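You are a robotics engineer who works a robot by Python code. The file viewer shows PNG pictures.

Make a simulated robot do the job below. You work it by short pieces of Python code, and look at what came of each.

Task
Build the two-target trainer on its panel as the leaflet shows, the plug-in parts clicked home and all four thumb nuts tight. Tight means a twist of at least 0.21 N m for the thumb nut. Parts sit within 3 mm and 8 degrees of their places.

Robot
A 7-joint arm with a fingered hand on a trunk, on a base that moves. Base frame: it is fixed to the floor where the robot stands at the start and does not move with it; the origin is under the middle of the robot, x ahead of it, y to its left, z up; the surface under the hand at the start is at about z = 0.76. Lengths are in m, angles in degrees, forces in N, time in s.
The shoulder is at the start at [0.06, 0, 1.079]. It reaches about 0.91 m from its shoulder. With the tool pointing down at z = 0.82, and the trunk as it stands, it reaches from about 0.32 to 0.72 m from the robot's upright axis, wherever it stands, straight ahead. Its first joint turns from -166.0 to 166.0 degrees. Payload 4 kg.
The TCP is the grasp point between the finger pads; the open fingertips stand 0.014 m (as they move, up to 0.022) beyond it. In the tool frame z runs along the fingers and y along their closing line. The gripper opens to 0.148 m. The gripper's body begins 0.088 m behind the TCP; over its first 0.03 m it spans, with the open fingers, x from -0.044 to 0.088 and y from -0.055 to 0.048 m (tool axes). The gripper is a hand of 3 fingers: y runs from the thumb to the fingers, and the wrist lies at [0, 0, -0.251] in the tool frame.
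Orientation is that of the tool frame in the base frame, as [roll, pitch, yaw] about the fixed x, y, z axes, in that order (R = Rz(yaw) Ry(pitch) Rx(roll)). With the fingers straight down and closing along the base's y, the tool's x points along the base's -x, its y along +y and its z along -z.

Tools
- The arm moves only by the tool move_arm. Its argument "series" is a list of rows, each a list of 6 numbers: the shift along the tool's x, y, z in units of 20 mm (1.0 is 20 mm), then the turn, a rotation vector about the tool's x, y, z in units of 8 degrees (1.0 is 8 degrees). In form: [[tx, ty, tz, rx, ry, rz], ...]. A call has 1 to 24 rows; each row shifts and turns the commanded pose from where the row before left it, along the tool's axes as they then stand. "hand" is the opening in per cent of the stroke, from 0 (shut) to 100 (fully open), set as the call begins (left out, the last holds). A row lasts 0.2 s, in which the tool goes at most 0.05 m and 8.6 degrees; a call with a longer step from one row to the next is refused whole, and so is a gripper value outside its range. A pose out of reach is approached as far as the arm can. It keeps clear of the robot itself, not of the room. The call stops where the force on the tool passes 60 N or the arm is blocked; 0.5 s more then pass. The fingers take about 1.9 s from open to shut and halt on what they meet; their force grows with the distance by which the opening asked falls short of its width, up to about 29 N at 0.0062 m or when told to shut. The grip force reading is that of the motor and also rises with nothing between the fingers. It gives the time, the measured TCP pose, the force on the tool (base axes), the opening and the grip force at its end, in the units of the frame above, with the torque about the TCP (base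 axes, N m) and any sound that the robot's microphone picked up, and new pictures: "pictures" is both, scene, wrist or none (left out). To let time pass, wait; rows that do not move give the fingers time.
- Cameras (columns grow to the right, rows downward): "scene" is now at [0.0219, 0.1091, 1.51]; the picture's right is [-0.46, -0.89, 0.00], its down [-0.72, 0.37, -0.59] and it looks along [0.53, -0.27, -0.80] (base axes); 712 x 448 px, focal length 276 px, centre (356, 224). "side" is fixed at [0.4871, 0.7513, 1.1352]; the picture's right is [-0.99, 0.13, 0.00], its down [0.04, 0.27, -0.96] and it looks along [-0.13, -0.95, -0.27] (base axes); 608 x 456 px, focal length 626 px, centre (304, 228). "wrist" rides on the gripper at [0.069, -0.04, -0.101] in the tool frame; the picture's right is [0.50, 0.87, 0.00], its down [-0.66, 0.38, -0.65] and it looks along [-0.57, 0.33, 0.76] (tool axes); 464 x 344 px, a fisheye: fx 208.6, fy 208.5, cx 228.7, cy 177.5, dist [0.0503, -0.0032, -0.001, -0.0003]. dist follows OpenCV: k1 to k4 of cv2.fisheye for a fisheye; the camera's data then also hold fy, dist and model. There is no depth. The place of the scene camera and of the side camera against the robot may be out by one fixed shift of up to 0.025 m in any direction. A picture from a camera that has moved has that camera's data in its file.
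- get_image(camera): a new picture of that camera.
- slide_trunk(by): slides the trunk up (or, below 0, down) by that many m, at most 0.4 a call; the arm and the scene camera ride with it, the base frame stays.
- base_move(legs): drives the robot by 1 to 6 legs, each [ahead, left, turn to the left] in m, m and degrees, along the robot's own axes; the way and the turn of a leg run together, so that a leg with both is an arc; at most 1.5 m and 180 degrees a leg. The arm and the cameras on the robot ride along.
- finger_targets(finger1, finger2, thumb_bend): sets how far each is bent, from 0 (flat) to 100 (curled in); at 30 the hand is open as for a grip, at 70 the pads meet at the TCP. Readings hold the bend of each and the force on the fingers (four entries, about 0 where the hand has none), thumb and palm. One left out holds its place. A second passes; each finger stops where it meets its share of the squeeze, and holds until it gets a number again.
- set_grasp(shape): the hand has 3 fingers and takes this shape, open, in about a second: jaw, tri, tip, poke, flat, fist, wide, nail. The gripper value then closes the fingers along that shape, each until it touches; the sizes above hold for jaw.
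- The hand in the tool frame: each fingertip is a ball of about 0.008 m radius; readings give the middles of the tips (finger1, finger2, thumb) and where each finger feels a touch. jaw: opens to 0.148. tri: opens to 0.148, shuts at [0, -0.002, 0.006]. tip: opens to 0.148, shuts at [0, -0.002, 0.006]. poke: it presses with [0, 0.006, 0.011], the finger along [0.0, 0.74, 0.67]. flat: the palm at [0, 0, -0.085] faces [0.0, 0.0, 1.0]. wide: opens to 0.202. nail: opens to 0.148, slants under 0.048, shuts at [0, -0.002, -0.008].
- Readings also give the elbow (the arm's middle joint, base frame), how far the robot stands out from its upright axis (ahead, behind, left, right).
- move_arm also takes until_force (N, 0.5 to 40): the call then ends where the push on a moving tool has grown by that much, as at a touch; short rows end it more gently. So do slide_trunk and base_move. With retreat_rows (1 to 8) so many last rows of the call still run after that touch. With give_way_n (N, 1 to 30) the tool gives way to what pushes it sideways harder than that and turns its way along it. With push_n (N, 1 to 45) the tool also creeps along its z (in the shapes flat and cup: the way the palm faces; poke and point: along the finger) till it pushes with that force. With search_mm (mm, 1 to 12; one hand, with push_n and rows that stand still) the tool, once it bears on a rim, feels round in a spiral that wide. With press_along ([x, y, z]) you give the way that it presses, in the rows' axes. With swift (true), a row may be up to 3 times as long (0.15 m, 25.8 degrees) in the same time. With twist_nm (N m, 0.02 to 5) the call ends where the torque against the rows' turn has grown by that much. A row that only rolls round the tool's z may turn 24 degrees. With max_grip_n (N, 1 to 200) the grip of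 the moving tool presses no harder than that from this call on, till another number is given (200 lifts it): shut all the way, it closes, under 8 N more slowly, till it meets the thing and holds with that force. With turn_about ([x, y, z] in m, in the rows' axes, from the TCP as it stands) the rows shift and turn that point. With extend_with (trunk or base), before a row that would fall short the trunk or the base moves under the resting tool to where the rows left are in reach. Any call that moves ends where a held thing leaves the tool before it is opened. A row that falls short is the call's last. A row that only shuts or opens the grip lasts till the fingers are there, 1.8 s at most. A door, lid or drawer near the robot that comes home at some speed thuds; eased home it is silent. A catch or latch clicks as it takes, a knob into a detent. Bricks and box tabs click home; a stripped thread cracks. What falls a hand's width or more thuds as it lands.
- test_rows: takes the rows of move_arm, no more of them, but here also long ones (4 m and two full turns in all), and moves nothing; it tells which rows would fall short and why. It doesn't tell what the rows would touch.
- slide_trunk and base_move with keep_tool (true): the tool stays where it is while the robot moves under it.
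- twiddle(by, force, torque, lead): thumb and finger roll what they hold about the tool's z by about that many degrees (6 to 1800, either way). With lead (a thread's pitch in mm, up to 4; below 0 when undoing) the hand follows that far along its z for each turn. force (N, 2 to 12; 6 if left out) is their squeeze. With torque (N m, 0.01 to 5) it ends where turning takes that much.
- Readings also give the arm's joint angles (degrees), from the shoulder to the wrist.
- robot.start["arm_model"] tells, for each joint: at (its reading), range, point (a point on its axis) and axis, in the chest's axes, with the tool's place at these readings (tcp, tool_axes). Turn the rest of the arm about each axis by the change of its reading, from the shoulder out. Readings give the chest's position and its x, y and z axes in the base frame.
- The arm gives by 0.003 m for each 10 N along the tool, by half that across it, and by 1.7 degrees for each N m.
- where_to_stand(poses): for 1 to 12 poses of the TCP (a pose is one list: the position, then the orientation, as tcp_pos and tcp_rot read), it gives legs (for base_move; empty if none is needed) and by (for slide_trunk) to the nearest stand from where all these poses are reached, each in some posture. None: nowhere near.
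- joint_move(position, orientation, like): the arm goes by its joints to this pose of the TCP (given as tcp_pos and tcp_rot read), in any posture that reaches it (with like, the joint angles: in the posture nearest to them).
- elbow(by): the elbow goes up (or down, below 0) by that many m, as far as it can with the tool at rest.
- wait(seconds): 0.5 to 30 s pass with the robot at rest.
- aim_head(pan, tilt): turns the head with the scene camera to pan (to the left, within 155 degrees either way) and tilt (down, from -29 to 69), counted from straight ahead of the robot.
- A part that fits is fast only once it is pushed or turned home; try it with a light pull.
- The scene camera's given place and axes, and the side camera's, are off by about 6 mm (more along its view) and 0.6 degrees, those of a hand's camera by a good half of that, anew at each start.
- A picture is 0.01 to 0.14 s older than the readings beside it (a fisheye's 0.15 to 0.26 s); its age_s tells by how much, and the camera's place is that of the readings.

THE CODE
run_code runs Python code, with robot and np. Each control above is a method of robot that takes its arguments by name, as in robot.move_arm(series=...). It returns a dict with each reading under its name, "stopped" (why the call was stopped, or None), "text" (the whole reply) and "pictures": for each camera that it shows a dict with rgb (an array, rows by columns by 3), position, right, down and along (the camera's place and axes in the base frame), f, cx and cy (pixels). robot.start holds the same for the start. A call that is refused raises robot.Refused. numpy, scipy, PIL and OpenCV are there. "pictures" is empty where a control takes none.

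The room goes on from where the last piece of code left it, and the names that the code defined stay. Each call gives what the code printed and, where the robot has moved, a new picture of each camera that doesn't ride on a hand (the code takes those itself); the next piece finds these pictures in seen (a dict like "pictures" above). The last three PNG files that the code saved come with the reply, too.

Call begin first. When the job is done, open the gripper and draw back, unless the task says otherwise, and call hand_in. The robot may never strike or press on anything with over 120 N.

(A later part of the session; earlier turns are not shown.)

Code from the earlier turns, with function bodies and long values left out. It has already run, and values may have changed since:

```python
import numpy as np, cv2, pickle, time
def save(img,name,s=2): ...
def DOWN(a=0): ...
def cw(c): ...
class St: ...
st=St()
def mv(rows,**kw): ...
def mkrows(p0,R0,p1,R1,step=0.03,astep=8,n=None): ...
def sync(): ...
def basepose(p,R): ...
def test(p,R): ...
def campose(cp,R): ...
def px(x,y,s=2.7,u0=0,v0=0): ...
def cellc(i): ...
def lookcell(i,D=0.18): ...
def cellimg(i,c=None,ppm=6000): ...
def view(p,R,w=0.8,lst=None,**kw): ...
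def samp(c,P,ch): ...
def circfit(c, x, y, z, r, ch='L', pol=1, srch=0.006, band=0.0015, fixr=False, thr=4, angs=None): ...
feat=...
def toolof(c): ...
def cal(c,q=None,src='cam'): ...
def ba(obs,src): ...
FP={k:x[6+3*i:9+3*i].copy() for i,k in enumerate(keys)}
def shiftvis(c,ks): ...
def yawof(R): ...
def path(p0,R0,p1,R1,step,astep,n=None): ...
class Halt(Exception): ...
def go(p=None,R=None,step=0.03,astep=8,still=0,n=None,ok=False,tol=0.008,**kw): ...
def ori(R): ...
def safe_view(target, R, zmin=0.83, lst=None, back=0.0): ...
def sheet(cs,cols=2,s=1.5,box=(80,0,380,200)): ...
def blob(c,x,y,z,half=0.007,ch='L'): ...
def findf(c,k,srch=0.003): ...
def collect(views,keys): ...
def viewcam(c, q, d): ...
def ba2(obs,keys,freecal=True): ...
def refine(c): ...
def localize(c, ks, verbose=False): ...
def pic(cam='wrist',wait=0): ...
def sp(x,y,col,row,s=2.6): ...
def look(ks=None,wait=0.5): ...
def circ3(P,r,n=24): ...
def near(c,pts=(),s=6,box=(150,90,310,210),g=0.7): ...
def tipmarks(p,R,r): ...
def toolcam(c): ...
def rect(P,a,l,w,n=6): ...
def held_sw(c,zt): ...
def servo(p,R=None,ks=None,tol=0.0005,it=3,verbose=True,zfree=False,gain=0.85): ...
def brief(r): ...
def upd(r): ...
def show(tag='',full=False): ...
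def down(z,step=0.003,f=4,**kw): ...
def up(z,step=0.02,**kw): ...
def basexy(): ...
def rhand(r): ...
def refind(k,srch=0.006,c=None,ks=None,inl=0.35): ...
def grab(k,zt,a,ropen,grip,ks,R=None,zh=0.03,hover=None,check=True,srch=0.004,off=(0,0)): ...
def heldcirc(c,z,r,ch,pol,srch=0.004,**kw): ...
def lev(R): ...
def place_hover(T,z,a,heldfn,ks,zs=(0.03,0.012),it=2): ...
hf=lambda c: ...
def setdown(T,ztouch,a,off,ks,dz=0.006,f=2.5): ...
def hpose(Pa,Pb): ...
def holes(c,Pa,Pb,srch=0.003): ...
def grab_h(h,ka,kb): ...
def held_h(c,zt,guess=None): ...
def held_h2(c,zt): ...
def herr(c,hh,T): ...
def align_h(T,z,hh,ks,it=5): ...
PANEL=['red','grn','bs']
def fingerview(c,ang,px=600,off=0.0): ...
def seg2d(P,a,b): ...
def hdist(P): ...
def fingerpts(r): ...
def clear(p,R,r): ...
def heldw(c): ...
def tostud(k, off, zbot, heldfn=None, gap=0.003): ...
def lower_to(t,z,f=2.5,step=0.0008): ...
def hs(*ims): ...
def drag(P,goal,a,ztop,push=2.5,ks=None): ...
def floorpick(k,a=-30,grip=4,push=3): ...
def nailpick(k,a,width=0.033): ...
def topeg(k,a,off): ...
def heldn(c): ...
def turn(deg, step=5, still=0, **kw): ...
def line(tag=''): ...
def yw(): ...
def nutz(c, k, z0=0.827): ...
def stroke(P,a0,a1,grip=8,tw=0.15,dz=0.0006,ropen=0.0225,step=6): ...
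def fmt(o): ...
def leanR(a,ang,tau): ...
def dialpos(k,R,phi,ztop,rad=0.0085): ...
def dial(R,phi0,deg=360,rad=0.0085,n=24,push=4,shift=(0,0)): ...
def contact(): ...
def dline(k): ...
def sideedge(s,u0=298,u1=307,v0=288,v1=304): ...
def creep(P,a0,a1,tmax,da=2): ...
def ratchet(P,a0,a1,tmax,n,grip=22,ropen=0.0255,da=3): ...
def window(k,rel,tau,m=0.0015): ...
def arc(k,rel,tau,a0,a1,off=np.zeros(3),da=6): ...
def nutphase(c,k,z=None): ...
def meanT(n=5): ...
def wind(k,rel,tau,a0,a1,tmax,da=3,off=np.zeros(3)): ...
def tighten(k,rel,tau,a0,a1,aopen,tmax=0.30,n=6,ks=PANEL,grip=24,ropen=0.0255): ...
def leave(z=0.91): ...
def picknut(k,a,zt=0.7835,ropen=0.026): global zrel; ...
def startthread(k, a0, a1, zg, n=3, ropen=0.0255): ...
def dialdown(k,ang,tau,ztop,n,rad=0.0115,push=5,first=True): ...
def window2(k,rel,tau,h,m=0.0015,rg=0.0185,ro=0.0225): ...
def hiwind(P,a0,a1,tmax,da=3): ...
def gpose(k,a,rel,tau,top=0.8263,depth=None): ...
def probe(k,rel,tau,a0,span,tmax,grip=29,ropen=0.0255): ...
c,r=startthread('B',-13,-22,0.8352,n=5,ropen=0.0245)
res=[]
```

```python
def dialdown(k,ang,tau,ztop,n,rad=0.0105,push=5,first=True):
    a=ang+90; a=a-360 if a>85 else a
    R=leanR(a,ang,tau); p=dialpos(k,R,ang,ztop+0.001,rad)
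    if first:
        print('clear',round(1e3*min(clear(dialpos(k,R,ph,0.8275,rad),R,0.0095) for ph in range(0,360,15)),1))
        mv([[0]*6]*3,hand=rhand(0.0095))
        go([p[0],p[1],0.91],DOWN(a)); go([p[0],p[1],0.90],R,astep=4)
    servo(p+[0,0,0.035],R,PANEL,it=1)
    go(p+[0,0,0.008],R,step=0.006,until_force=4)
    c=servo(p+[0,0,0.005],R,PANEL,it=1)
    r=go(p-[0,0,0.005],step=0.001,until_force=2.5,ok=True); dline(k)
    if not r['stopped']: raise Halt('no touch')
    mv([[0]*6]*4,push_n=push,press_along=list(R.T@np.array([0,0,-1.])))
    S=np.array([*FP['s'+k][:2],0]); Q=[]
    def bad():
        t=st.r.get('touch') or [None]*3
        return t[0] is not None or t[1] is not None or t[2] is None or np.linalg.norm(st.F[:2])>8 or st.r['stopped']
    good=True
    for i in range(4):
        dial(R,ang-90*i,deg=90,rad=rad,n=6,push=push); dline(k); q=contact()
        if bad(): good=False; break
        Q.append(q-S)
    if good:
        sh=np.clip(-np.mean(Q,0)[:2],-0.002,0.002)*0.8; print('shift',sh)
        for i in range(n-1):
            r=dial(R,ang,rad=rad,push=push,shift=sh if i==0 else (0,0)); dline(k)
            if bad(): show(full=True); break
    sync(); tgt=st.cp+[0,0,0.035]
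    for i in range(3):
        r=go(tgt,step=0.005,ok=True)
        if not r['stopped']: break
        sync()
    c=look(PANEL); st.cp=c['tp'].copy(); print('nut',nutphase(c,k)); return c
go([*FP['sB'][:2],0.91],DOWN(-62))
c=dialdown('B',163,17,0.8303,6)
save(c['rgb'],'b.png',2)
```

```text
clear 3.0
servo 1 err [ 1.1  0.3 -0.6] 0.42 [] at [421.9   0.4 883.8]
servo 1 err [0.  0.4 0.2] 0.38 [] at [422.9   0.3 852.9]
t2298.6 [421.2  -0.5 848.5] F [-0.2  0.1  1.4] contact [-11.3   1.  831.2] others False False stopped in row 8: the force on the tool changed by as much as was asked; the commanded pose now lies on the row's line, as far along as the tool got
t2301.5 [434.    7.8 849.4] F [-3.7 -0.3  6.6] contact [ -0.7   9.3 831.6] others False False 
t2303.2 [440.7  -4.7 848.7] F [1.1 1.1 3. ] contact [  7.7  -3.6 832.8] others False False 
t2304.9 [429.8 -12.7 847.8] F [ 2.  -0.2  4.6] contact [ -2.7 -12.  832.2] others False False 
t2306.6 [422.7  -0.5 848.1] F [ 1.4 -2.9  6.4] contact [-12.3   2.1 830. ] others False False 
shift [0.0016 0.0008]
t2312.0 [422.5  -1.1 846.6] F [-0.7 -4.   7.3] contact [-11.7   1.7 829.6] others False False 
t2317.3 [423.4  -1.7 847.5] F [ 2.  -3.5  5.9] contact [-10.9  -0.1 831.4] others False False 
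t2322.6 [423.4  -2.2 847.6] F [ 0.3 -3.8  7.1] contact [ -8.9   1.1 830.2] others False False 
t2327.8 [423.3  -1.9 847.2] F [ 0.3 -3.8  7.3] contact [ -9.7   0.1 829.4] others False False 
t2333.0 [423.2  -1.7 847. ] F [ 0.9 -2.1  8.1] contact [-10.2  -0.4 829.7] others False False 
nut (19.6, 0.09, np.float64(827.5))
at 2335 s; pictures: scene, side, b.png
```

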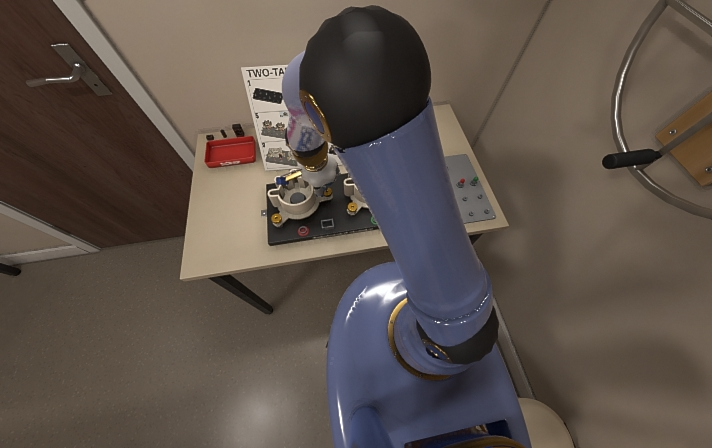

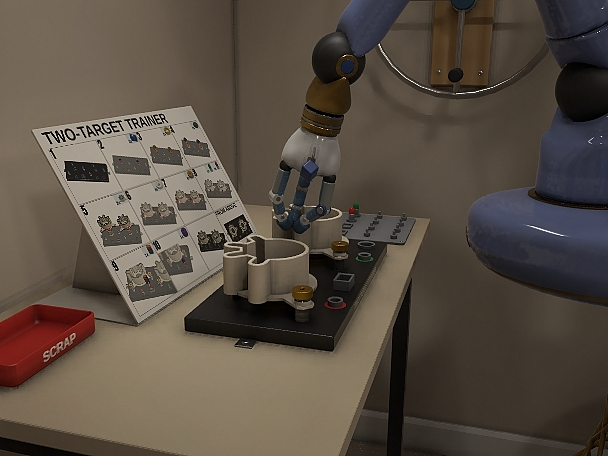

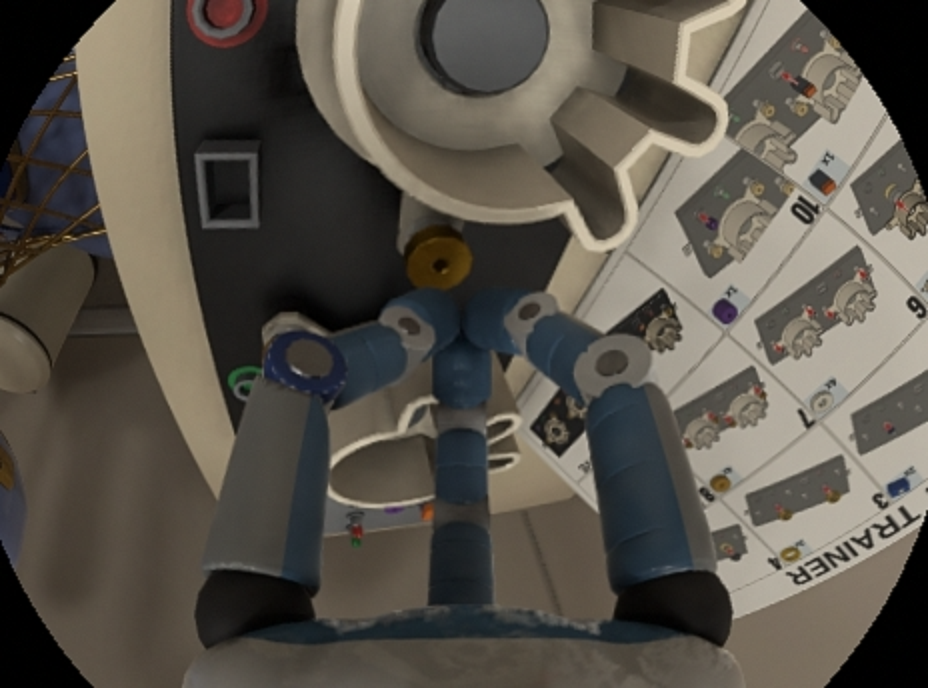

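```python
c=dialdown('B',163,17,0.8285,7,first=False)
c=dialdown('B',163,17,0.827,5,first=False)
c=dialdown('B',163,17,0.8265,3,first=False)
```

```text
servo 1 err [-0.1 -0.6  0. ] 0.25 [] at [423.    1.3 881.4]
servo 1 err [-0.   0.1 -0.3] 0.26 [] at [423.    0.6 851.7]
t2341.7 [423.2   2.3 846.2] F [-0.5 -0.6  1.7] contact [-10.9   4.3 828.6] others False False stopped in row 7: the force on the tool changed by as much as was asked; the commanded pose now lies on the row's line, as far along as the tool got
t2344.5 [433.6   5.6 849.4] F [-1.9  0.4  6.1] contact [ -2.    7.6 830.4] others False False 
t2346.2 [442.2  -4.4 846.7] F [-0.9  1.9  5.2] contact [ 10.   -3.3 830.2] others False False 
t2347.8 [430.9 -12.4 844.8] F [ 2.1 -0.9  4.3] contact [ -1.9 -10.1 828.7] others False False 
t2349.5 [423.4  -0.1 846.7] F [ 0.7 -2.2  7.2] contact [-10.8   2.9 829. ] others False False 
shift [0.001  0.0006]
t2354.6 [424.3  -0.5 847.1] F [-0.  -3.5  6.8] contact [ -8.5   1.4 830.2] others False False 
t2360.0 [424.2  -0.3 846.8] F [ 1.1 -2.9  6.5] contact [ -9.4   2.3 829.9] others False False 
t2365.3 [424.1  -0.3 845.9] F [ 0.4 -4.2  8.9] contact [ -8.    1.9 829.6] others False False 
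t2370.6 [424.2  -0.6 845.6] F [ 0.2 -3.3  6.8] contact [ -9.5   1.6 829.3] others False False 
t2375.9 [424.4  -0.7 845.6] F [ 0.3 -3.5  6.8] contact [-10.    0.6 828.7] others False False 
t2381.3 [423.3  -1.3 845.2] F [-0.2 -4.   7.8] contact [ -9.5   2.  828.6] others False False 
nut (17.8, 0.1, np.float64(827.2))
servo 1 err [ 0.5 -0.3 -0.1] 0.22 [] at [422.4   1.  880. ]
servo 1 err [-0.2 -0.6  0.7] 0.25 [] at [423.2   1.3 849.2]
t2390.2 [424.9   1.4 844.5] F [0.3 0.3 2.4] contact [ -8.1   3.  828. ] others False False stopped in row 7: the force on the tool changed by as much as was asked; the commanded pose now lies on the row's line, as far along as the tool got
t2392.9 [434.5   7.1 846.4] F [-3.6 -0.8  6.3] contact [ -0.9   9.7 828. ] others False False 
t2394.5 [444.6  -5.5 845.9] F [-0.4  1.2  0.7] contact [ 12.4  -4.6 831.3] others False False 
t2396.2 [433.5 -13.8 843.9] F [ 2.2 -0.5  6.5] contact [  3.7 -11.9 830.8] others False False 
t2397.9 [424.3  -1.9 845.9] F [-1.  -3.3  9.1] contact [-10.9  -0.1 827.8] others False False 
shift [-0.0009  0.0014]
t2403.2 [424.2   0.7 845.4] F [-0.4 -3.   7.5] contact [ -8.7   2.7 828.1] others False False 
t2408.5 [424.4   0.2 845.8] F [-0.3 -3.6  7.7] contact [ -9.6   2.5 828. ] others False False 
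t2413.8 [423.1  -0.1 843.7] F [-0.3 -4.1  7. ] contact [ -9.4   2.1 828.2] others False False 
t2419.1 [423.6   0.1 843.7] F [-0.6 -3.7  6.7] contact [ -9.9   2.4 827.6] others False False 
nut (7.9, 0.11, np.float64(827.5))
servo 1 err [ 0.4 -1.5 -0.6] 0.28 [] at [422.6   2.2 880. ]
servo 1 err [-0.1 -0.4 -0.5] 0.26 [] at [423.1   1.  849.9]
t2428.3 [422.4   0.9 844.8] F [-0.2 -0.7  1.6] contact [-11.2   2.8 827.8] others False False stopped in row 9: the force on the tool changed by as much as was asked; the commanded pose now lies on the row's line, as far along as the tool got
t2431.2 [434.8   8.4 845.5] F [-3.8  0.3  6.8] contact [ -0.6   9.2 826.5] others False False 
t2432.9 [442.4  -4.7 844. ] F [0.6 2.  3.2] contact [ 11.5  -2.3 828.4] others False False 
t2434.7 [432.6 -11.8 843.5] F [ 2.5 -0.4  5.6] contact [  1.5 -10.6 830.1] others False False 
t2436.2 [423.6  -0.9 844.9] F [ 0.2 -3.6  7.3] contact [-11.7   2.6 826.6] others False False 
shift [-0.0001  0.0002]
t2441.4 [422.7  -1.5 844.4] F [ 1.  -3.9  7. ] contact [-10.5   1.6 827.8] others False False 
t2446.6 [422.2  -1.4 844.1] F [ 0.7 -3.8  7.9] contact [-11.3  -0.4 826.3] others False False 
nut (0.2, 0.1, np.float64(826.6))
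at 2449 s; pictures: scene, side
```

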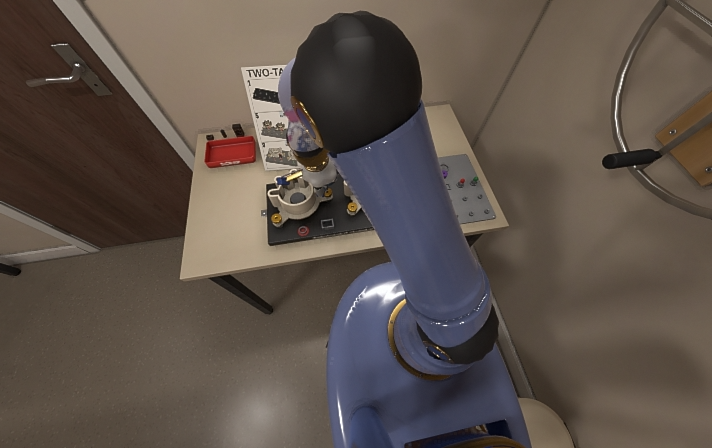

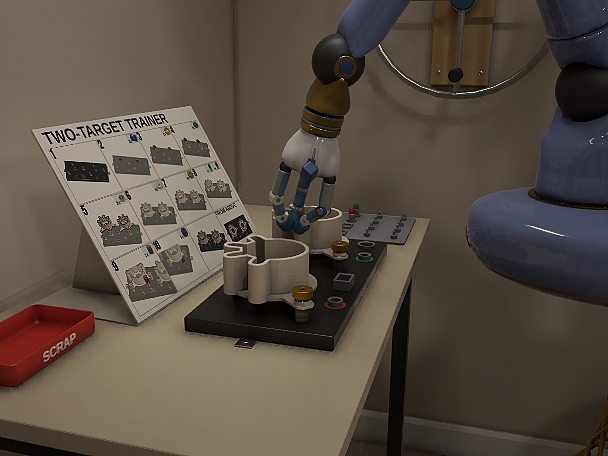

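```python
import io,contextlib
ph=[nutphase(c,'B')]
for i in range(5):
    buf=io.StringIO()
    with contextlib.redirect_stdout(buf): c=dialdown('B',163,17,0.8265,3,first=False,push=5.5)
    txt=buf.getvalue(); ph.append(nutphase(c,'B')); print(ph[-1],'| circles ok' if 'tips' not in txt and 'True' not in txt else txt)
    if len(ph)>=3 and all(abs((ph[-j][0]-ph[-j-1][0]+15)%30-15)<2.5 for j in (1,2)): break
```

```text
(25.3, 0.1, np.float64(826.5)) | circles ok
(21.2, 0.08, np.float64(825.6)) | circles ok
(20.8, 0.13, np.float64(826.4)) | circles ok
(18.4, 0.1, np.float64(825.3)) | circles ok
at 2557 s; pictures: scene, side
```

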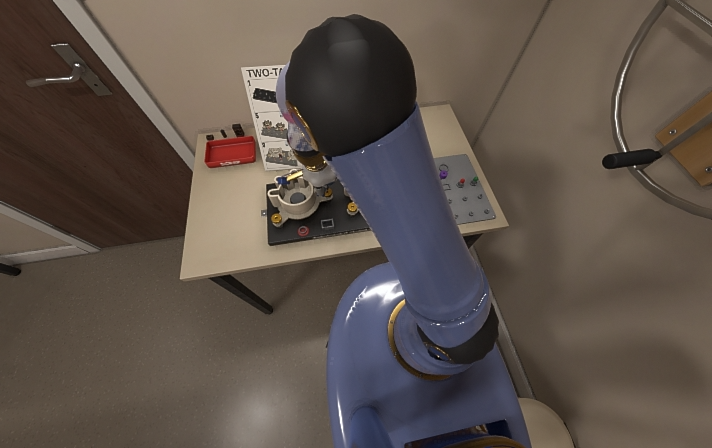

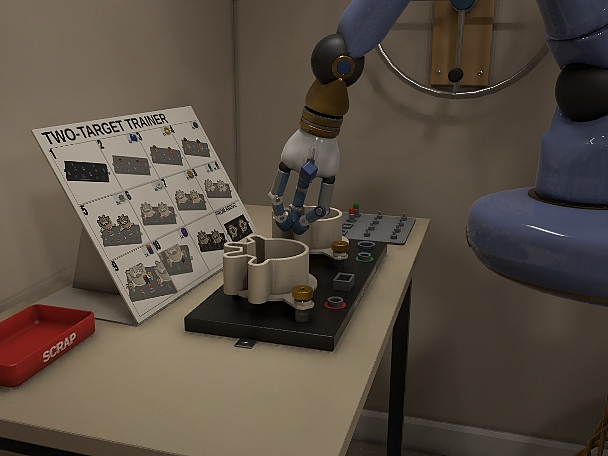

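```python
up(0.91,0.015); go([*FP['sB'][:2],0.91],DOWN(-107),astep=4); go(None,DOWN(-20),hand=rhand(0.0245))
print(st.r['joint angles'],st.r['elbow'])
DEPTH=0.001
def gposeB(a,rel,tau):
    R=leanR(a,a+rel,tau)
    hi=max((R@np.array([0.02*np.cos(x),0.02*np.sin(x),0]))[2] for x in np.radians([30,150,270]))
    return gpose('B',a,rel,tau,depth=DEPTH+hi)
A=np.arange(-170,50,1)
res=[]
for tau in (0,5,8,11,14):
    for rel in (range(0,360,15) if tau else [0]):
        cg=np.array([clear(*gposeB(a,rel,tau),0.018) for a in A]); co=np.array([clear(*gposeB(a,rel,tau),0.0245) for a in A])
        best=(0,)
        for i in range(len(A)):
            if co[i]<0.001: continue
            j=i
            while j>0 and cg[j-1]>=0.001: j-=1
            best=max(best,(int(A[i]-A[j]),int(A[i]),int(A[j])))
        res.append((best,tau,rel))
for tau in (0,5,8,11,14): print(sorted([r for r in res if r[1]==tau],reverse=True)[:4])
```

```text
[-13.8, 29.4, 7.2, 103.7, -4.8, 47.4, -46.2] [0.1296, -0.1673, 1.3537]
[((7, -17, -24), 0, 0)]
[((12, -141, -153), 5, 30), ((12, -142, -154), 5, 45), ((11, -140, -151), 5, 15), ((11, -143, -154), 5, 60)]
[((15, -142, -157), 8, 30), ((15, -143, -158), 8, 45), ((15, -144, -159), 8, 60), ((14, -140, -154), 8, 15)]
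[((21, -143, -164), 11, 45), ((20, -145, -165), 11, 60), ((19, -142, -161), 11, 30), ((19, -147, -166), 11, 75)]
[((26, -143, -169), 14, 45), ((25, -145, -170), 14, 60), ((23, -142, -165), 14, 30), ((22, -148, -170), 14, 75)]
at 2562 s; pictures: scene, side
```

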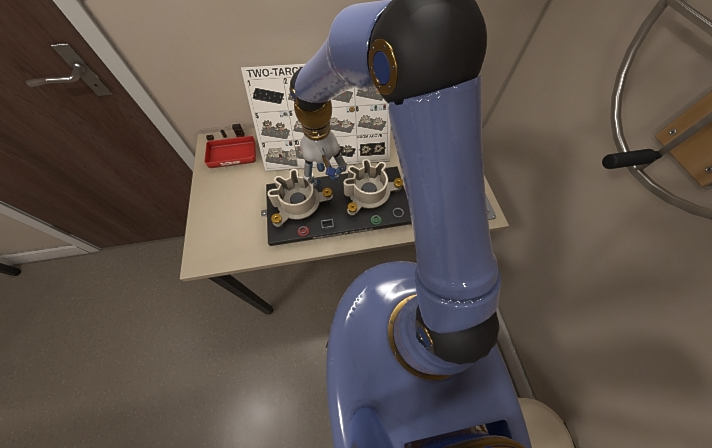

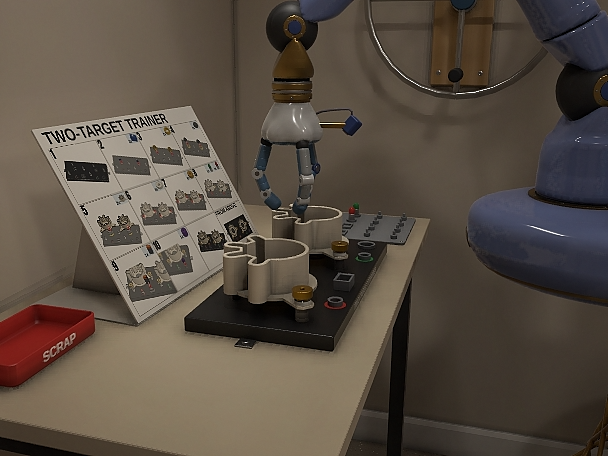

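```python
for k in 'ABCD':
    FP['n'+k]=np.array([*FP['s'+k][:2],0.8263]); feat['n'+k]=(FP['n'+k].copy(),0.0031,'Y',-1)
PB=PANEL+['nB','nC','nA']
_gpose=gpose
def gpose(k,a,rel,tau,top=0.8263,depth=None):
    R=leanR(a,a+rel,tau)
    hi=max((R@np.array([0.02*np.cos(x),0.02*np.sin(x),0]))[2] for x in np.radians([30,150,270]))
    C=np.array([*FP['s'+k][:2],top-((0.0013 if k=='B' else 0.0025)+hi if depth is None else depth)])
    return C-R@np.array([0,0,0.0065]),R
print(' '.join('%d:%.1f/%.1f'%(a,1e3*clear(*gpose('B',a,45,12),0.018),1e3*clear(*gpose('B',a,45,12),0.0245)) for a in range(-168,-138,2)))
p,R=gpose('B',-149,45,12)
print('tip depths',[round(1e3*(0.8263-(p+R@np.array([0.02*np.cos(x),0.02*np.sin(x),0.0065]))[2]),1) for x in np.radians([30,150,270])])
print('descent',[round(1e3*clear(p+[0,0,dz],R,0.0245),1) for dz in np.arange(0,0.05,0.005)])
go([p[0],p[1],0.91],DOWN(-85)); go(None,DOWN(-149)); print(test(p,R))
go([p[0],p[1],0.89],R,astep=4)
c=servo(p+[0,0,0.03],R,PB,it=2)
print(nutphase(c,'B'))
save(c['rgb'],'b.png',2)
```

```text
-168:0.3/-3.7 -166:0.9/-3.0 -164:1.5/-2.2 -162:2.3/-1.4 -160:3.0/-0.5 -158:3.8/0.3 -156:4.7/1.3 -154:5.5/2.3 -152:6.4/3.3 -150:7.4/4.4 -148:5.6/5.5 -146:3.7/4.1 -144:1.8/2.2 -142:-0.1/0.2 -140:-2.1/-1.7
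tip depths [np.float64(3.2), np.float64(8.3), np.float64(1.3)]
descent [np.float64(5.0), np.float64(5.8), np.float64(6.8), np.float64(7.0), np.float64(7.6), np.float64(8.2), np.float64(9.3), np.float64(11.0), np.float64(13.0), np.float64(15.9)]
every row is in reach
fingertips at the last pose, as now bent (base frame): [[0.414, -0.18, 0.825], [0.373, -0.185, 0.818], [0.388, -0.147, 0.827]]
servo 2 err [ 0.8 -0.3 -0.6] 0.18 ['nB', 'nC', 'nA'] at [426.9  -1.9 859. ]
(19.7, 0.14, np.float64(826.2))
at 2571 s; pictures: scene, side, b.png
```

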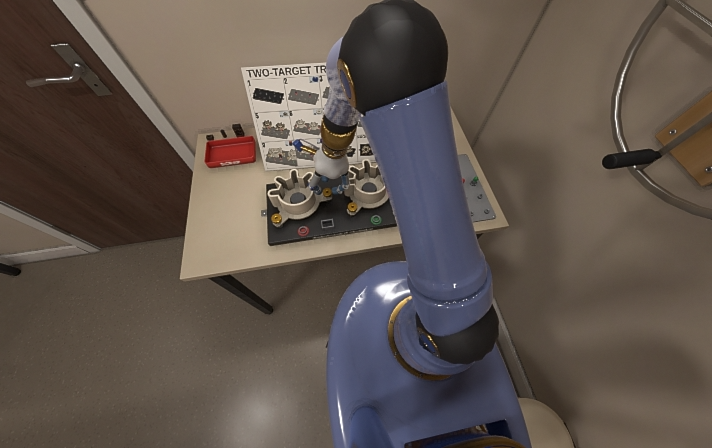

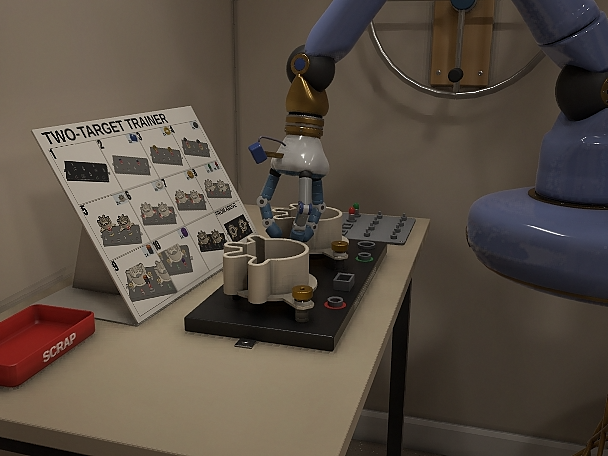

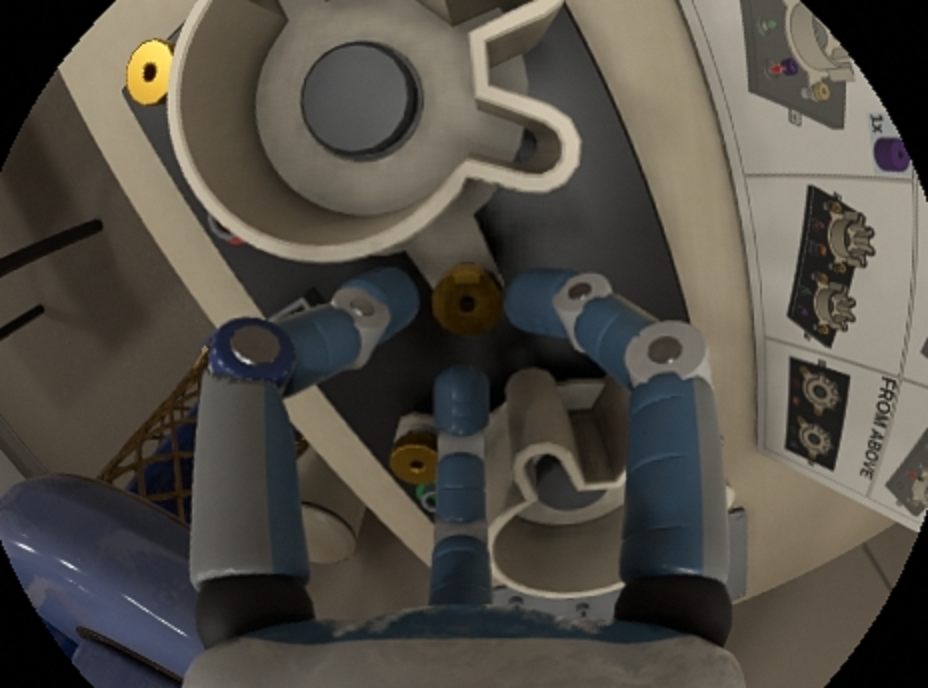

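```python
def squeeze(grip):
    mv([[0]*6]*4,hand=0,max_grip_n=grip)
    for i in range(5):
        if st.r['gripper_force']>=grip-2.5: break
        mv([[0]*6]*3)
def hightouch():
    return [np.round(np.array(t)*1e3) for t in (st.r.get('touch') or []) if t is not None and (t[2]<0.001 or np.hypot(t[0],t[1])>0.019)]
def tighten(k,rel,tau,a0,a1,aopen,tmax=0.30,n=6,ks=PANEL,grip=29,ropen=0.0255):
    for i in range(n):
        p,R=gpose(k,a0,rel,tau); c=servo(p,R,ks,it=2,verbose=False); print('start',np.round((c['tp']-p)*1e3,1),'phase',nutphase(c,k),'ff',max(st.r['finger forces']),hightouch())
        squeeze(grip); print('  T0',round(st.T[2],2),end=' ')
        T,a=wind(k,rel,tau,a0,a1,tmax); print('   odd touch',hightouch(),'w',st.r['width'])
        if T>=tmax: print('mean',meanT(5)); show(full=True)
        b=a
        while b<a0 and (st.T[2]>0.06 or b<aopen):
            b=min(a0,b+3); go(*gpose(k,b,rel,tau),still=1)
        mv([[0]*6]*3,hand=rhand(ropen)); arc(k,rel,tau,b,a0)
        if T>=tmax: break
    c=look(ks); print('end phase',nutphase(c,k)); return T
go(p+[0,0,0.014],R,step=0.004,until_force=3); servo(p+[0,0,0.014],R,PB,it=2)
go(p,R,step=0.002,until_force=3); c=servo(p,R,PB,it=2); show(full=True)
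arc('B',45,12,-149,-145)
T=tighten('B',45,12,-145,-163,-155,n=4,ks=PB,ropen=0.025)
c=look(PB); save(c['rgb'],'b.png',2)
```

```text
servo 2 err [0.6 0.2 0. ] 0.23 ['nB', 'nA'] at [427.2  -2.4 842.4]
servo 2 err [ 0.5  0.  -0.5] 0.19 ['nB', 'nC', 'nA'] at [427.3  -2.2 828.9]
 t 2579.0 p [427.5  -3.1 828.6] yaw -149.2 z [ 0.051  0.2   -0.978] F [-0.3 -0.5 -0.2] mF [0.15, -0.11, 0.05] T [ 0.03 -0.01  0.02] w 0.0316 g 0.1 []
   tips [[0.0207, 0.0122, 0.0063], [-0.0211, 0.0114, 0.0056], [0.0004, -0.025, 0.0064]] touch None ff [0.1, 0.1, 0.0, 0.0, 0.0, 0.1] q [-21.7, 36.5, -10.3, 112.0, 34.3, 30.5, 43.7]
start [ 0.1  0.4 -0.5] phase (18.3, 0.18, np.float64(826.6)) ff 0.1 []
  T0 0.0 [(-148, 0.06), (-151, 0.1), (-154, 0.1), (-157, 0.08), (-160, 0.11), (-163, 0.29)] F [-0.8 -1.6  1.3] T [0.12 0.05 0.3 ]
   odd touch [] w 0.022
start [-0.3  0.2  0.8] phase (4.8, 0.14, np.float64(826.6)) ff 0.1 []
  T0 0.05 [(-148, 0.07), (-151, 0.04), (-154, 0.01), (-157, 0.1), (-160, 0.1), (-163, 0.36)] F [-4.   0.1  2.9] T [ 0.13 -0.08  0.37]
   odd touch [] w 0.0222
mean (array([ 0.139, -0.073,  0.4  ]), array([0.013, 0.017, 0.011]), array([-3.1, -0.2,  2.8]))
 t 2604.7 p [427.4  -1.5 826.5] yaw -162.4 z [ 0.097  0.189 -0.977] F [-3.5  0.5  3.3] mF [-3.32, 1.23, 2.79] T [ 0.13 -0.07  0.4 ] w 0.0223 g 29.9 []
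   tips [[0.0171, 0.0087, 0.0058], [-0.0161, 0.0097, 0.0054], [0.0007, -0.0187, 0.0052]] touch [[0.0123, 0.0072, 0.0053], [-0.0118, 0.0078, 0.006], [-0.0004, -0.0128, 0.0049]] ff [27.6, 27.0, 0.0, 0.0, 38.4, 0.1] q [-24.4, 35.9, -12.4, 114.3, 38.0, 27.2, 53.9]
end phase (27.2, 0.1, np.float64(826.5))
at 2612 s; pictures: scene, side, b.png
```

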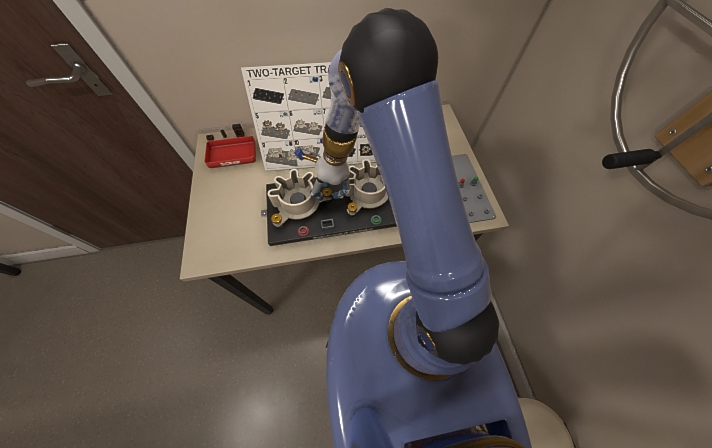

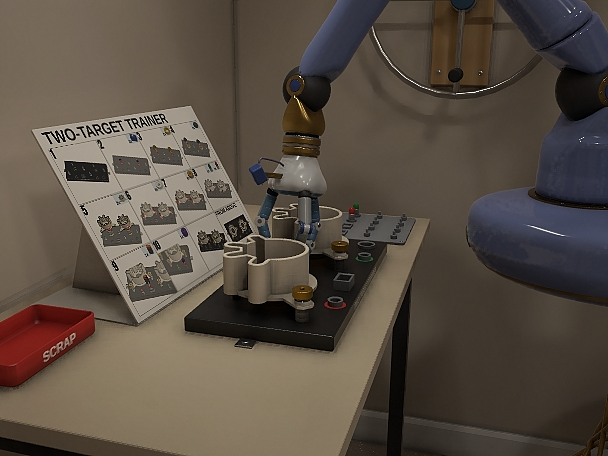

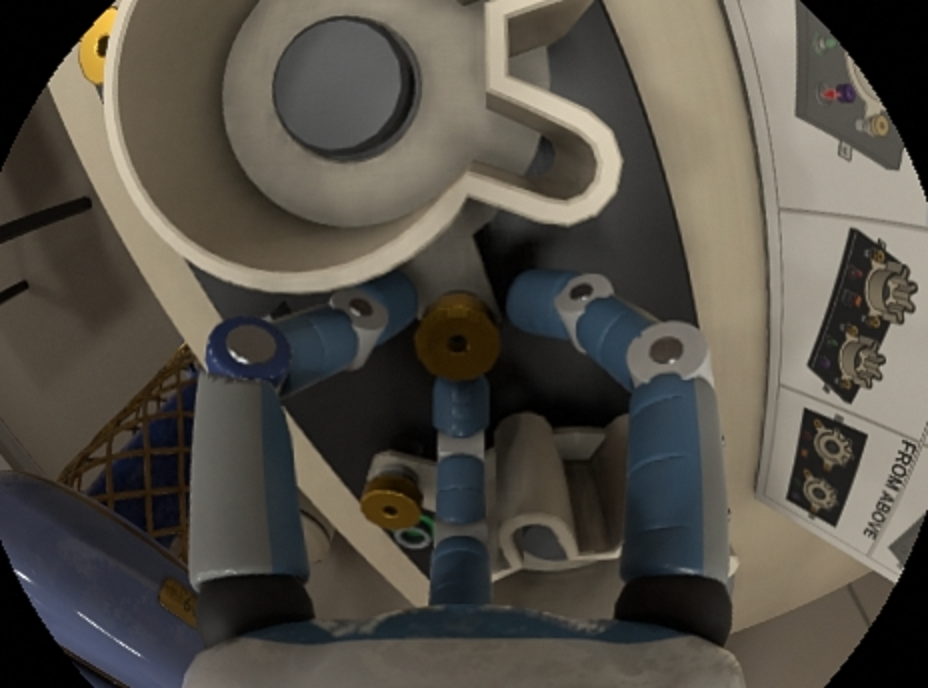

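```python
def wind(k,rel,tau,a0,a1,tmax,da=3,off=np.zeros(3)):
    log=[]; a=a0
    while a>a1+1e-6:
        a=max(a1,a-(da if not log or log[-1][1]<tmax-0.07 else 2))
        p,R=gpose(k,a,rel,tau); go(p+off,R,still=1); T=st.T[2]
        if T>tmax-0.05: T=(T+3*meanT(3)[0][2])/4
        log.append((int(a),round(float(T),2)))
        if T>=tmax or np.linalg.norm(st.F)>14: break
    ff=st.r['finger forces']
    print(log,'F',np.round(st.F,1),'T',np.round(st.T,2),'ff',ff[0],ff[1],ff[4]); return T,a
T=tighten('B',45,12,-145,-159,-154,n=8,ks=PB,ropen=0.025,tmax=0.29)
```

```text
start [ 0.2 -0.4 -0.1] phase (27.5, 0.1, np.float64(827.0)) ff 0.2 []
  T0 0.04 [(-148, 0.14), (-151, 0.1), (-154, 0.1), (-157, 0.14), (-159, 0.11)] F [ 3.5 -2.4  1.2] T [-0.14  0.03  0.11] ff 26.9 26.5 24.7
   odd touch [] w 0.0263
start [-0.1  0.3 -0.2] phase (13.0, 0.15, np.float64(826.5)) ff 0.3 []
  T0 -0.02 [(-148, 0.03), (-151, 0.1), (-154, 0.12), (-157, 0.15), (-159, 0.12)] F [-4.5 -0.4 -3.5] T [-0.1   0.02  0.12] ff 24.9 26.5 25.3
   odd touch [] w 0.0253
start [ 0.3 -0.1 -0.7] phase (8.0, 0.13, np.float64(826.6)) ff 0.1 []
  T0 -0.09 [(-148, 0.02), (-151, 0.01), (-154, 0.06), (-157, 0.1), (-159, 0.16)] F [-3.  -0.6 -4.7] T [-0.11  0.04  0.16] ff 25.7 26.9 26.7
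   odd touch [] w 0.0223
start [0.3 0.2 0.3] phase (3.6, 0.16, np.float64(826.6)) ff 0.0 []
  T0 0.05 [(-148, 0.0), (-151, 0.03), (-154, 0.11), (-157, 0.11), (-159, 0.15)] F [-2.4  4.2  0. ] T [-0.05  0.01  0.15] ff 25.6 24.6 28.8
   odd touch [] w 0.0242
start [-0.2 -0.1 -0. ] phase (3.3, 0.13, np.float64(826.7)) ff 0.1 []
  T0 0.04 [(-148, 0.16), (-151, 0.17), (-154, 0.19), (-157, 0.17), (-159, 0.13)] F [-4.   2.1  1.4] T [-0.06  0.06  0.13] ff 29.9 26.6 26.0
   odd touch [] w 0.0236
start [-0.4  0.2  0.7] phase (21.9, 0.18, np.float64(826.5)) ff 0.1 []
  T0 -0.02 [(-148, 0.07), (-151, 0.12), (-154, 0.19), (-157, 0.2), (-159, 0.2)] F [-3.9 -2.7 -0.2] T [-0.12 -0.03  0.2 ] ff 26.4 29.8 27.4
   odd touch [] w 0.0256
start [-0.   0.5 -0.1] phase (12.6, 0.18, np.float64(826.6)) ff 0.2 []
  T0 -0.05 [(-148, -0.03), (-151, 0.02), (-154, 0.07), (-157, 0.19), (-159, 0.24)] F [-0.2  2.2 -1.6] T [-0.13 -0.    0.24] ff 27.6 24.9 27.8
   odd touch [] w 0.0259
start [-0.1 -0.1  0.3] phase (11.3, 0.1, np.float64(826.7)) ff 0.3 []
  T0 -0.05 [(-148, -0.04), (-151, 0.01), (-154, 0.07), (-157, 0.19), (-159, 0.23)] F [-3.3 -0.1  0. ] T [-0.11  0.04  0.23] ff 26.9 26.2 27.2
   odd touch [] w 0.025
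end phase (10.2, 0.13, np.float64(826.3))
at 2708 s; pictures: scene, side
```

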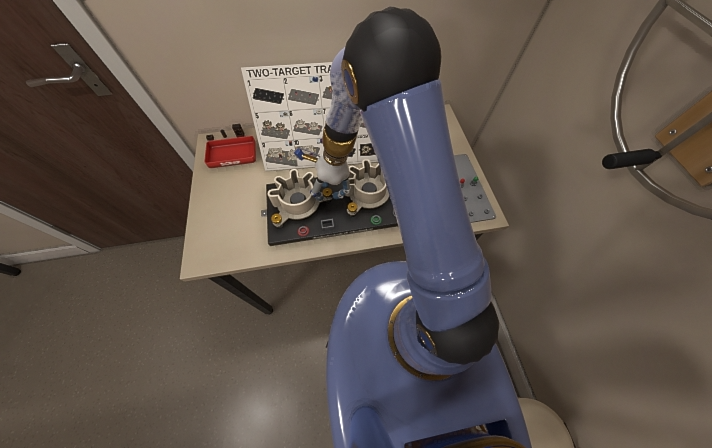

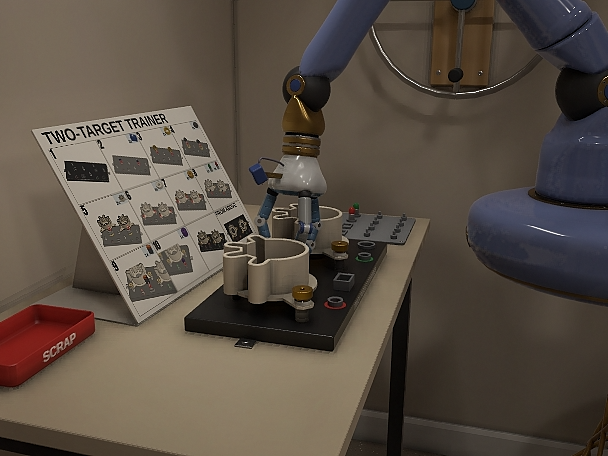

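```python
for tau,rel in ((12,45),(14,45),(14,55),(15,50)):
    print(tau,rel,' '.join('%d:%.1f/%.1f'%(a,1e3*clear(*gpose('B',a,rel,tau),0.018),1e3*clear(*gpose('B',a,rel,tau),0.025)) for a in (-168,-166,-164,-162,-160,-158,-156,-148,-146,-145,-144,-143)))
    p,R=gpose('B',-149,rel,tau); print('   tip depths',[round(1e3*(0.8263-(p+R@np.array([0.02*np.cos(x),0.02*np.sin(x),0.0065]))[2]),1) for x in np.radians([30,150,270])])
```

```text
12 45 -168:0.3/-4.0 -166:0.9/-3.3 -164:1.5/-2.5 -162:2.3/-1.7 -160:3.0/-0.8 -158:3.8/0.1 -156:4.7/1.1 -148:5.6/5.3 -146:3.7/4.1 -145:2.8/3.2 -144:1.8/2.2 -143:0.8/1.2
   tip depths [np.float64(3.2), np.float64(8.3), np.float64(1.3)]
14 45 -168:1.5/-2.9 -166:2.1/-2.1 -164:2.8/-1.4 -162:3.5/-0.5 -160:4.3/0.4 -158:5.1/1.3 -156:5.9/2.3 -148:5.4/5.9 -146:3.5/4.0 -145:2.6/3.0 -144:1.6/2.1 -143:0.7/1.1
   tip depths [np.float64(3.5), np.float64(9.4), np.float64(1.3)]
14 55 -168:2.1/-2.3 -166:2.7/-1.6 -164:3.3/-0.9 -162:4.0/-0.2 -160:4.7/0.7 -158:5.4/1.5 -156:6.2/2.4 -148:4.0/4.7 -146:2.0/2.7 -145:1.1/1.8 -144:0.1/0.8 -143:-0.9/-0.2
   tip depths [np.float64(4.8), np.float64(9.6), np.float64(1.3)]
15 50 -168:2.4/-1.9 -166:3.1/-1.2 -164:3.7/-0.5 -162:4.4/0.3 -160:5.2/1.2 -158:5.9/2.1 -156:6.7/3.0 -148:4.6/5.2 -146:2.7/3.3 -145:1.7/2.3 -144:0.8/1.3 -143:-0.2/0.4
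   tip depths [np.float64(4.4), np.float64(10.1), np.float64(1.3)]
at 2708 s; pictures: none, as the robot has not moved
```

```python
go(*gpose('B',-147,45,14),astep=2,until_force=4)
T=tighten('B',45,14,-144.5,-162,-156,n=6,ks=PB,ropen=0.025,tmax=0.295)
```

```text
start [-0.1 -0.6  0.4] phase (10.1, 0.17, np.float64(826.8)) ff 0.1 []
  T0 -0.09 [(-147, -0.04), (-150, -0.01), (-153, 0.07), (-156, 0.14), (-159, 0.17), (-162, 0.2)] F [-2.3 -1.5 -0.9] T [-0.13  0.02  0.2 ] ff 26.3 26.0 27.1
   odd touch [] w 0.025
start [ 0.  -0.1  0.3] phase (6.7, 0.15, np.float64(826.7)) ff 0.1 []
  T0 0.02 [(-147, -0.07), (-150, -0.11), (-153, -0.02), (-156, 0.02), (-159, 0.14), (-162, 0.17)] F [-4.1 -3.6  0.3] T [-0.16  0.08  0.17] ff 26.2 27.6 26.2
   odd touch [] w 0.0246
start [-0.3  0.2  0.2] phase (6.5, 0.17, np.float64(826.7)) ff 0.1 []
  T0 -0.01 [(-147, -0.09), (-150, -0.03), (-153, 0.01), (-156, 0.03), (-159, 0.13), (-162, 0.24)] F [-2.7  0.8  0.2] T [-0.17  0.01  0.23] ff 25.9 29.1 27.2
   odd touch [] w 0.0254
start [ 0.6 -0.5  0.4] phase (4.2, 0.14, np.float64(826.6)) ff 0.1 []
  T0 0.09 [(-147, 0.07), (-150, -0.04), (-153, 0.04), (-156, 0.13), (-159, 0.17), (-162, 0.21)] F [ 0.3 -1.1  0. ] T [-0.13  0.07  0.21] ff 28.1 26.1 28.9
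   odd touch [] w 0.024
start [-0.2 -0.3  0.3] phase (4.1, 0.18, np.float64(826.5)) ff 0.1 []
  T0 0.09 [(-147, 0.09), (-150, 0.09), (-153, -0.02), (-156, 0.1), (-159, 0.15), (-162, 0.22)] F [-1.7 -2.4  0.5] T [-0.15  0.09  0.22] ff 26.0 26.1 25.2
   odd touch [] w 0.0262
start [0.3 0.3 0.2] phase (2.8, 0.17, np.float64(826.7)) ff 0.1 []
  T0 0.13 [(-147, 0.13), (-150, 0.13), (-153, 0.17), (-156, 0.18), (-159, 0.19), (-162, 0.17)] F [-4.2  0.6 -0.3] T [-0.15  0.04  0.17] ff 26.5 26.1 25.9
   odd touch [] w 0.0236
end phase (2.6, 0.12, np.float64(826.6))
at 2783 s; pictures: scene, side
```

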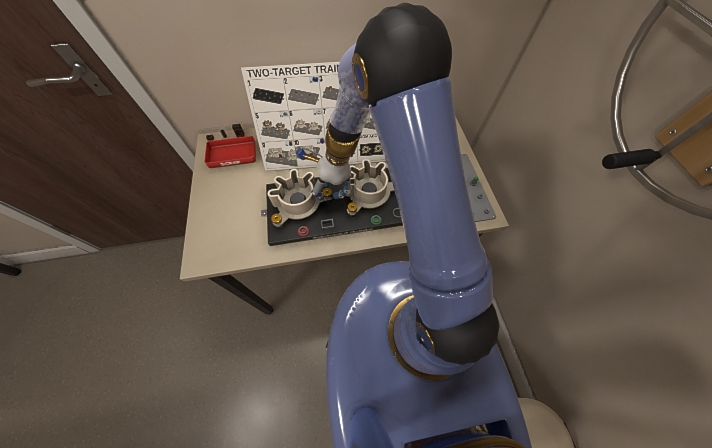

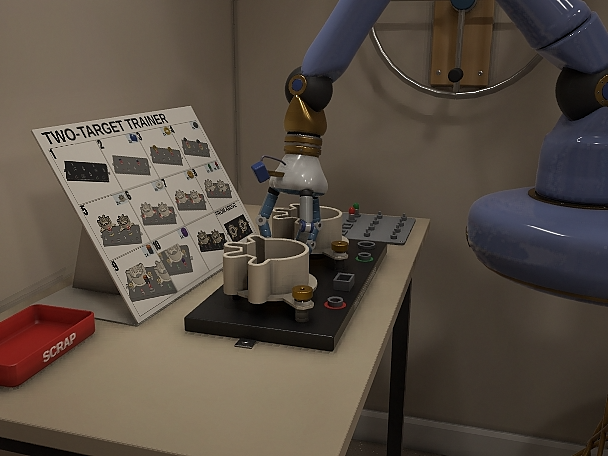

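```python
tau,rel=10,40
print(' '.join('%d:%.1f/%.1f'%(a,1e3*clear(*gpose('B',a,rel,tau),0.018),1e3*clear(*gpose('B',a,rel,tau),0.025)) for a in (-160,-158,-156,-154,-152,-148,-146,-145,-144,-143,-142)))
def quick(k,rel,tau,a0,a1,aopen,ks,tw=0.33,ropen=0.025,astep=7):
    p,R=gpose(k,a0,rel,tau); c=servo(p,R,ks,it=2,verbose=False); ph0=nutphase(c,k)[0]; f0=max(st.r['finger forces'])
    squeeze(29); T0=meanT(2)[0][2]
    r=go(*gpose(k,a1,rel,tau),astep=astep,twist_nm=max(0.1,tw-T0),ok=True); T1=st.T[2]; y=yw()
    if r['stopped']: sync()
    m=meanT(4); ff=st.r['finger forces']
    b=y
    while b<a0-1 and (st.T[2]>0.06 or b<aopen):
        b=min(a0,b+3); go(*gpose(k,b,rel,tau),still=1)
    mv([[0]*6]*3,hand=rhand(ropen)); arc(k,rel,tau,b,a0)
    c=look(ks); ph1=nutphase(c,k)[0]
    print('phase %.1f>%.1f'%(ph0,ph1),'f0',f0,'T0 %.2f T1 %.2f'%(T0,T1),'to %.1f'%y,'mean',m[0],'F',m[2],'ff',ff[0],ff[1],ff[4],'STOP' if r['stopped'] else '')
    return m[0][2]
go(*gpose('B',-147,rel,tau),astep=2,until_force=4)
for i in range(4):
    T=quick('B',rel,tau,-143.5,-157,-152,PB)
    if T>0.29: break
```

```text
-160:1.6/-2.3 -158:2.4/-1.4 -156:3.2/-0.4 -154:4.1/0.6 -152:5.1/1.7 -148:6.3/4.0 -146:4.5/4.7 -145:3.6/3.8 -144:2.7/2.8 -143:1.8/1.9 -142:0.8/0.9
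phase 3.0>30.0 f0 0.1 T0 0.09 T1 0.19 to -156.8 mean [-0.072  0.021  0.172] F [-0.6  2.5  0.6] ff 24.7 24.4 27.7 
phase 1.9>2.3 f0 0.1 T0 0.14 T1 0.26 to -156.7 mean [-0.061  0.009  0.212] F [ 0.2  1.6 -1. ] ff 26.5 25.9 26.9 
phase 1.2>0.2 f0 0.1 T0 0.07 T1 0.25 to -156.4 mean [-0.001  0.046  0.258] F [-1.6 -0.3  0.3] ff 24.0 25.0 28.0 
phase 0.9>3.8 f0 0.1 T0 0.07 T1 0.31 to -156.3 mean [ 0.353 -0.135  0.532] F [0.1 3.  0.4] ff 28.3 0.1 48.1 STOP
at 2834 s; pictures: scene, side
```

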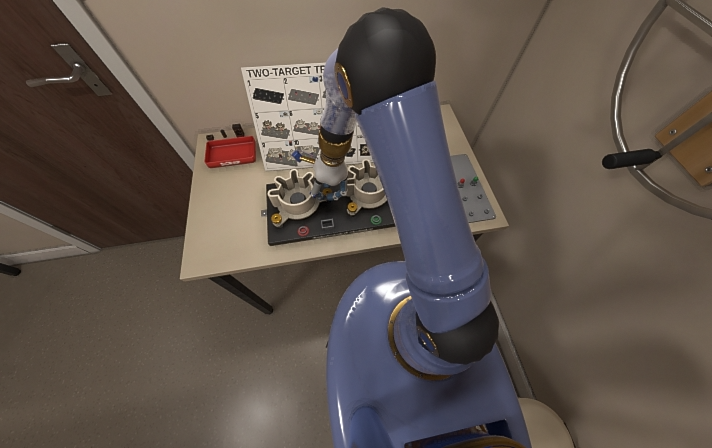

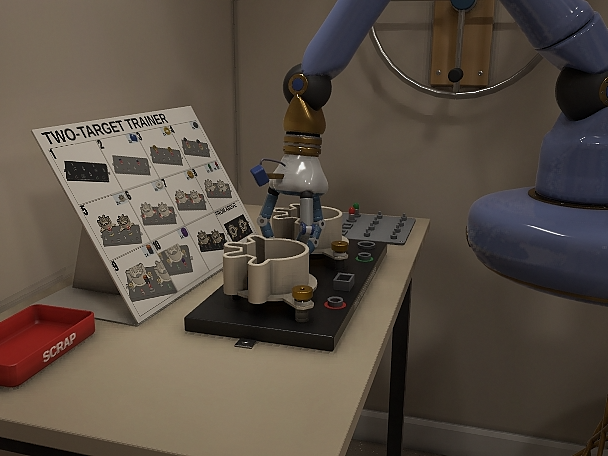

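```python
show(full=True); print(st.heard)
c=look(PB); st.cp=c['tp'].copy(); print(nutphase(c,'B'))
arc('B',40,10,-143.5,-147)
p,R=gpose('B',-147,40,10)
go(p+[0,0,0.03],R,step=0.003,until_force=4); c=look(PB); print(nutphase(c,'B'))
up(0.90,0.012); go([*FP['sB'][:2],0.90],DOWN(-147),astep=4); go(None,DOWN(-80)); go(None,DOWN(-15))
go([*FP['sB'][:2],0.87],step=0.01)
c=look(PANEL); print(nutphase(c,'B'),nutz(c,'B'))
for k in ('dL','dR'): print(k,circfit(c,*FP[k][:2],0.855,0.050,'L',1,srch=0.003))
save(c['rgb'],'b.png',2)
```

```text
t 2833.8 p [426.1  -1.5 831.2] yaw -144.1 z [ 0.038  0.166 -0.985] F [-1.1  0.3  0.5] mF [-0.97, 0.61, 0.5] T [0.02 0.05 0.02] w 0.0313 g 0.0 []
   tips [[0.0176, 0.0169, 0.0048], [-0.0168, -0.0081, -0.0018], [-0.0003, -0.0201, 0.0044]] touch [None, [-0.0109, -0.0061, 0.0018], None] ff [0.1, 1.2, 0.1, 0.0, 0.1, 0.0] q [-21.4, 36.5, -8.5, 111.0, 27.4, 30.9, 45.9]
[(352.8, 'snap')]
(27.1, 0.11, np.float64(826.2))
(1.3, 0.1, np.float64(826.7))
(1.4, 0.07, np.float64(826.2)) (np.float64(0.8261873008651273), -1.9343651696935275e-05, np.float64(0.8194444444444444), np.float64(0.013735092755248736))
dL {'P': array([0.4287, 0.089 , 0.855 ]), 'r': np.float64(0.051124150843850386), 'inl': np.float64(0.375), 'uv': array([337.0667, 182.4675])}
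dR {'P': array([ 0.4283, -0.1299,  0.855 ]), 'r': np.float64(0.0509698351110495), 'inl': np.float64(0.3194444444444444), 'uv': array([ 61.866 , 126.0815])}
at 2846 s; pictures: scene, side, b.png
```

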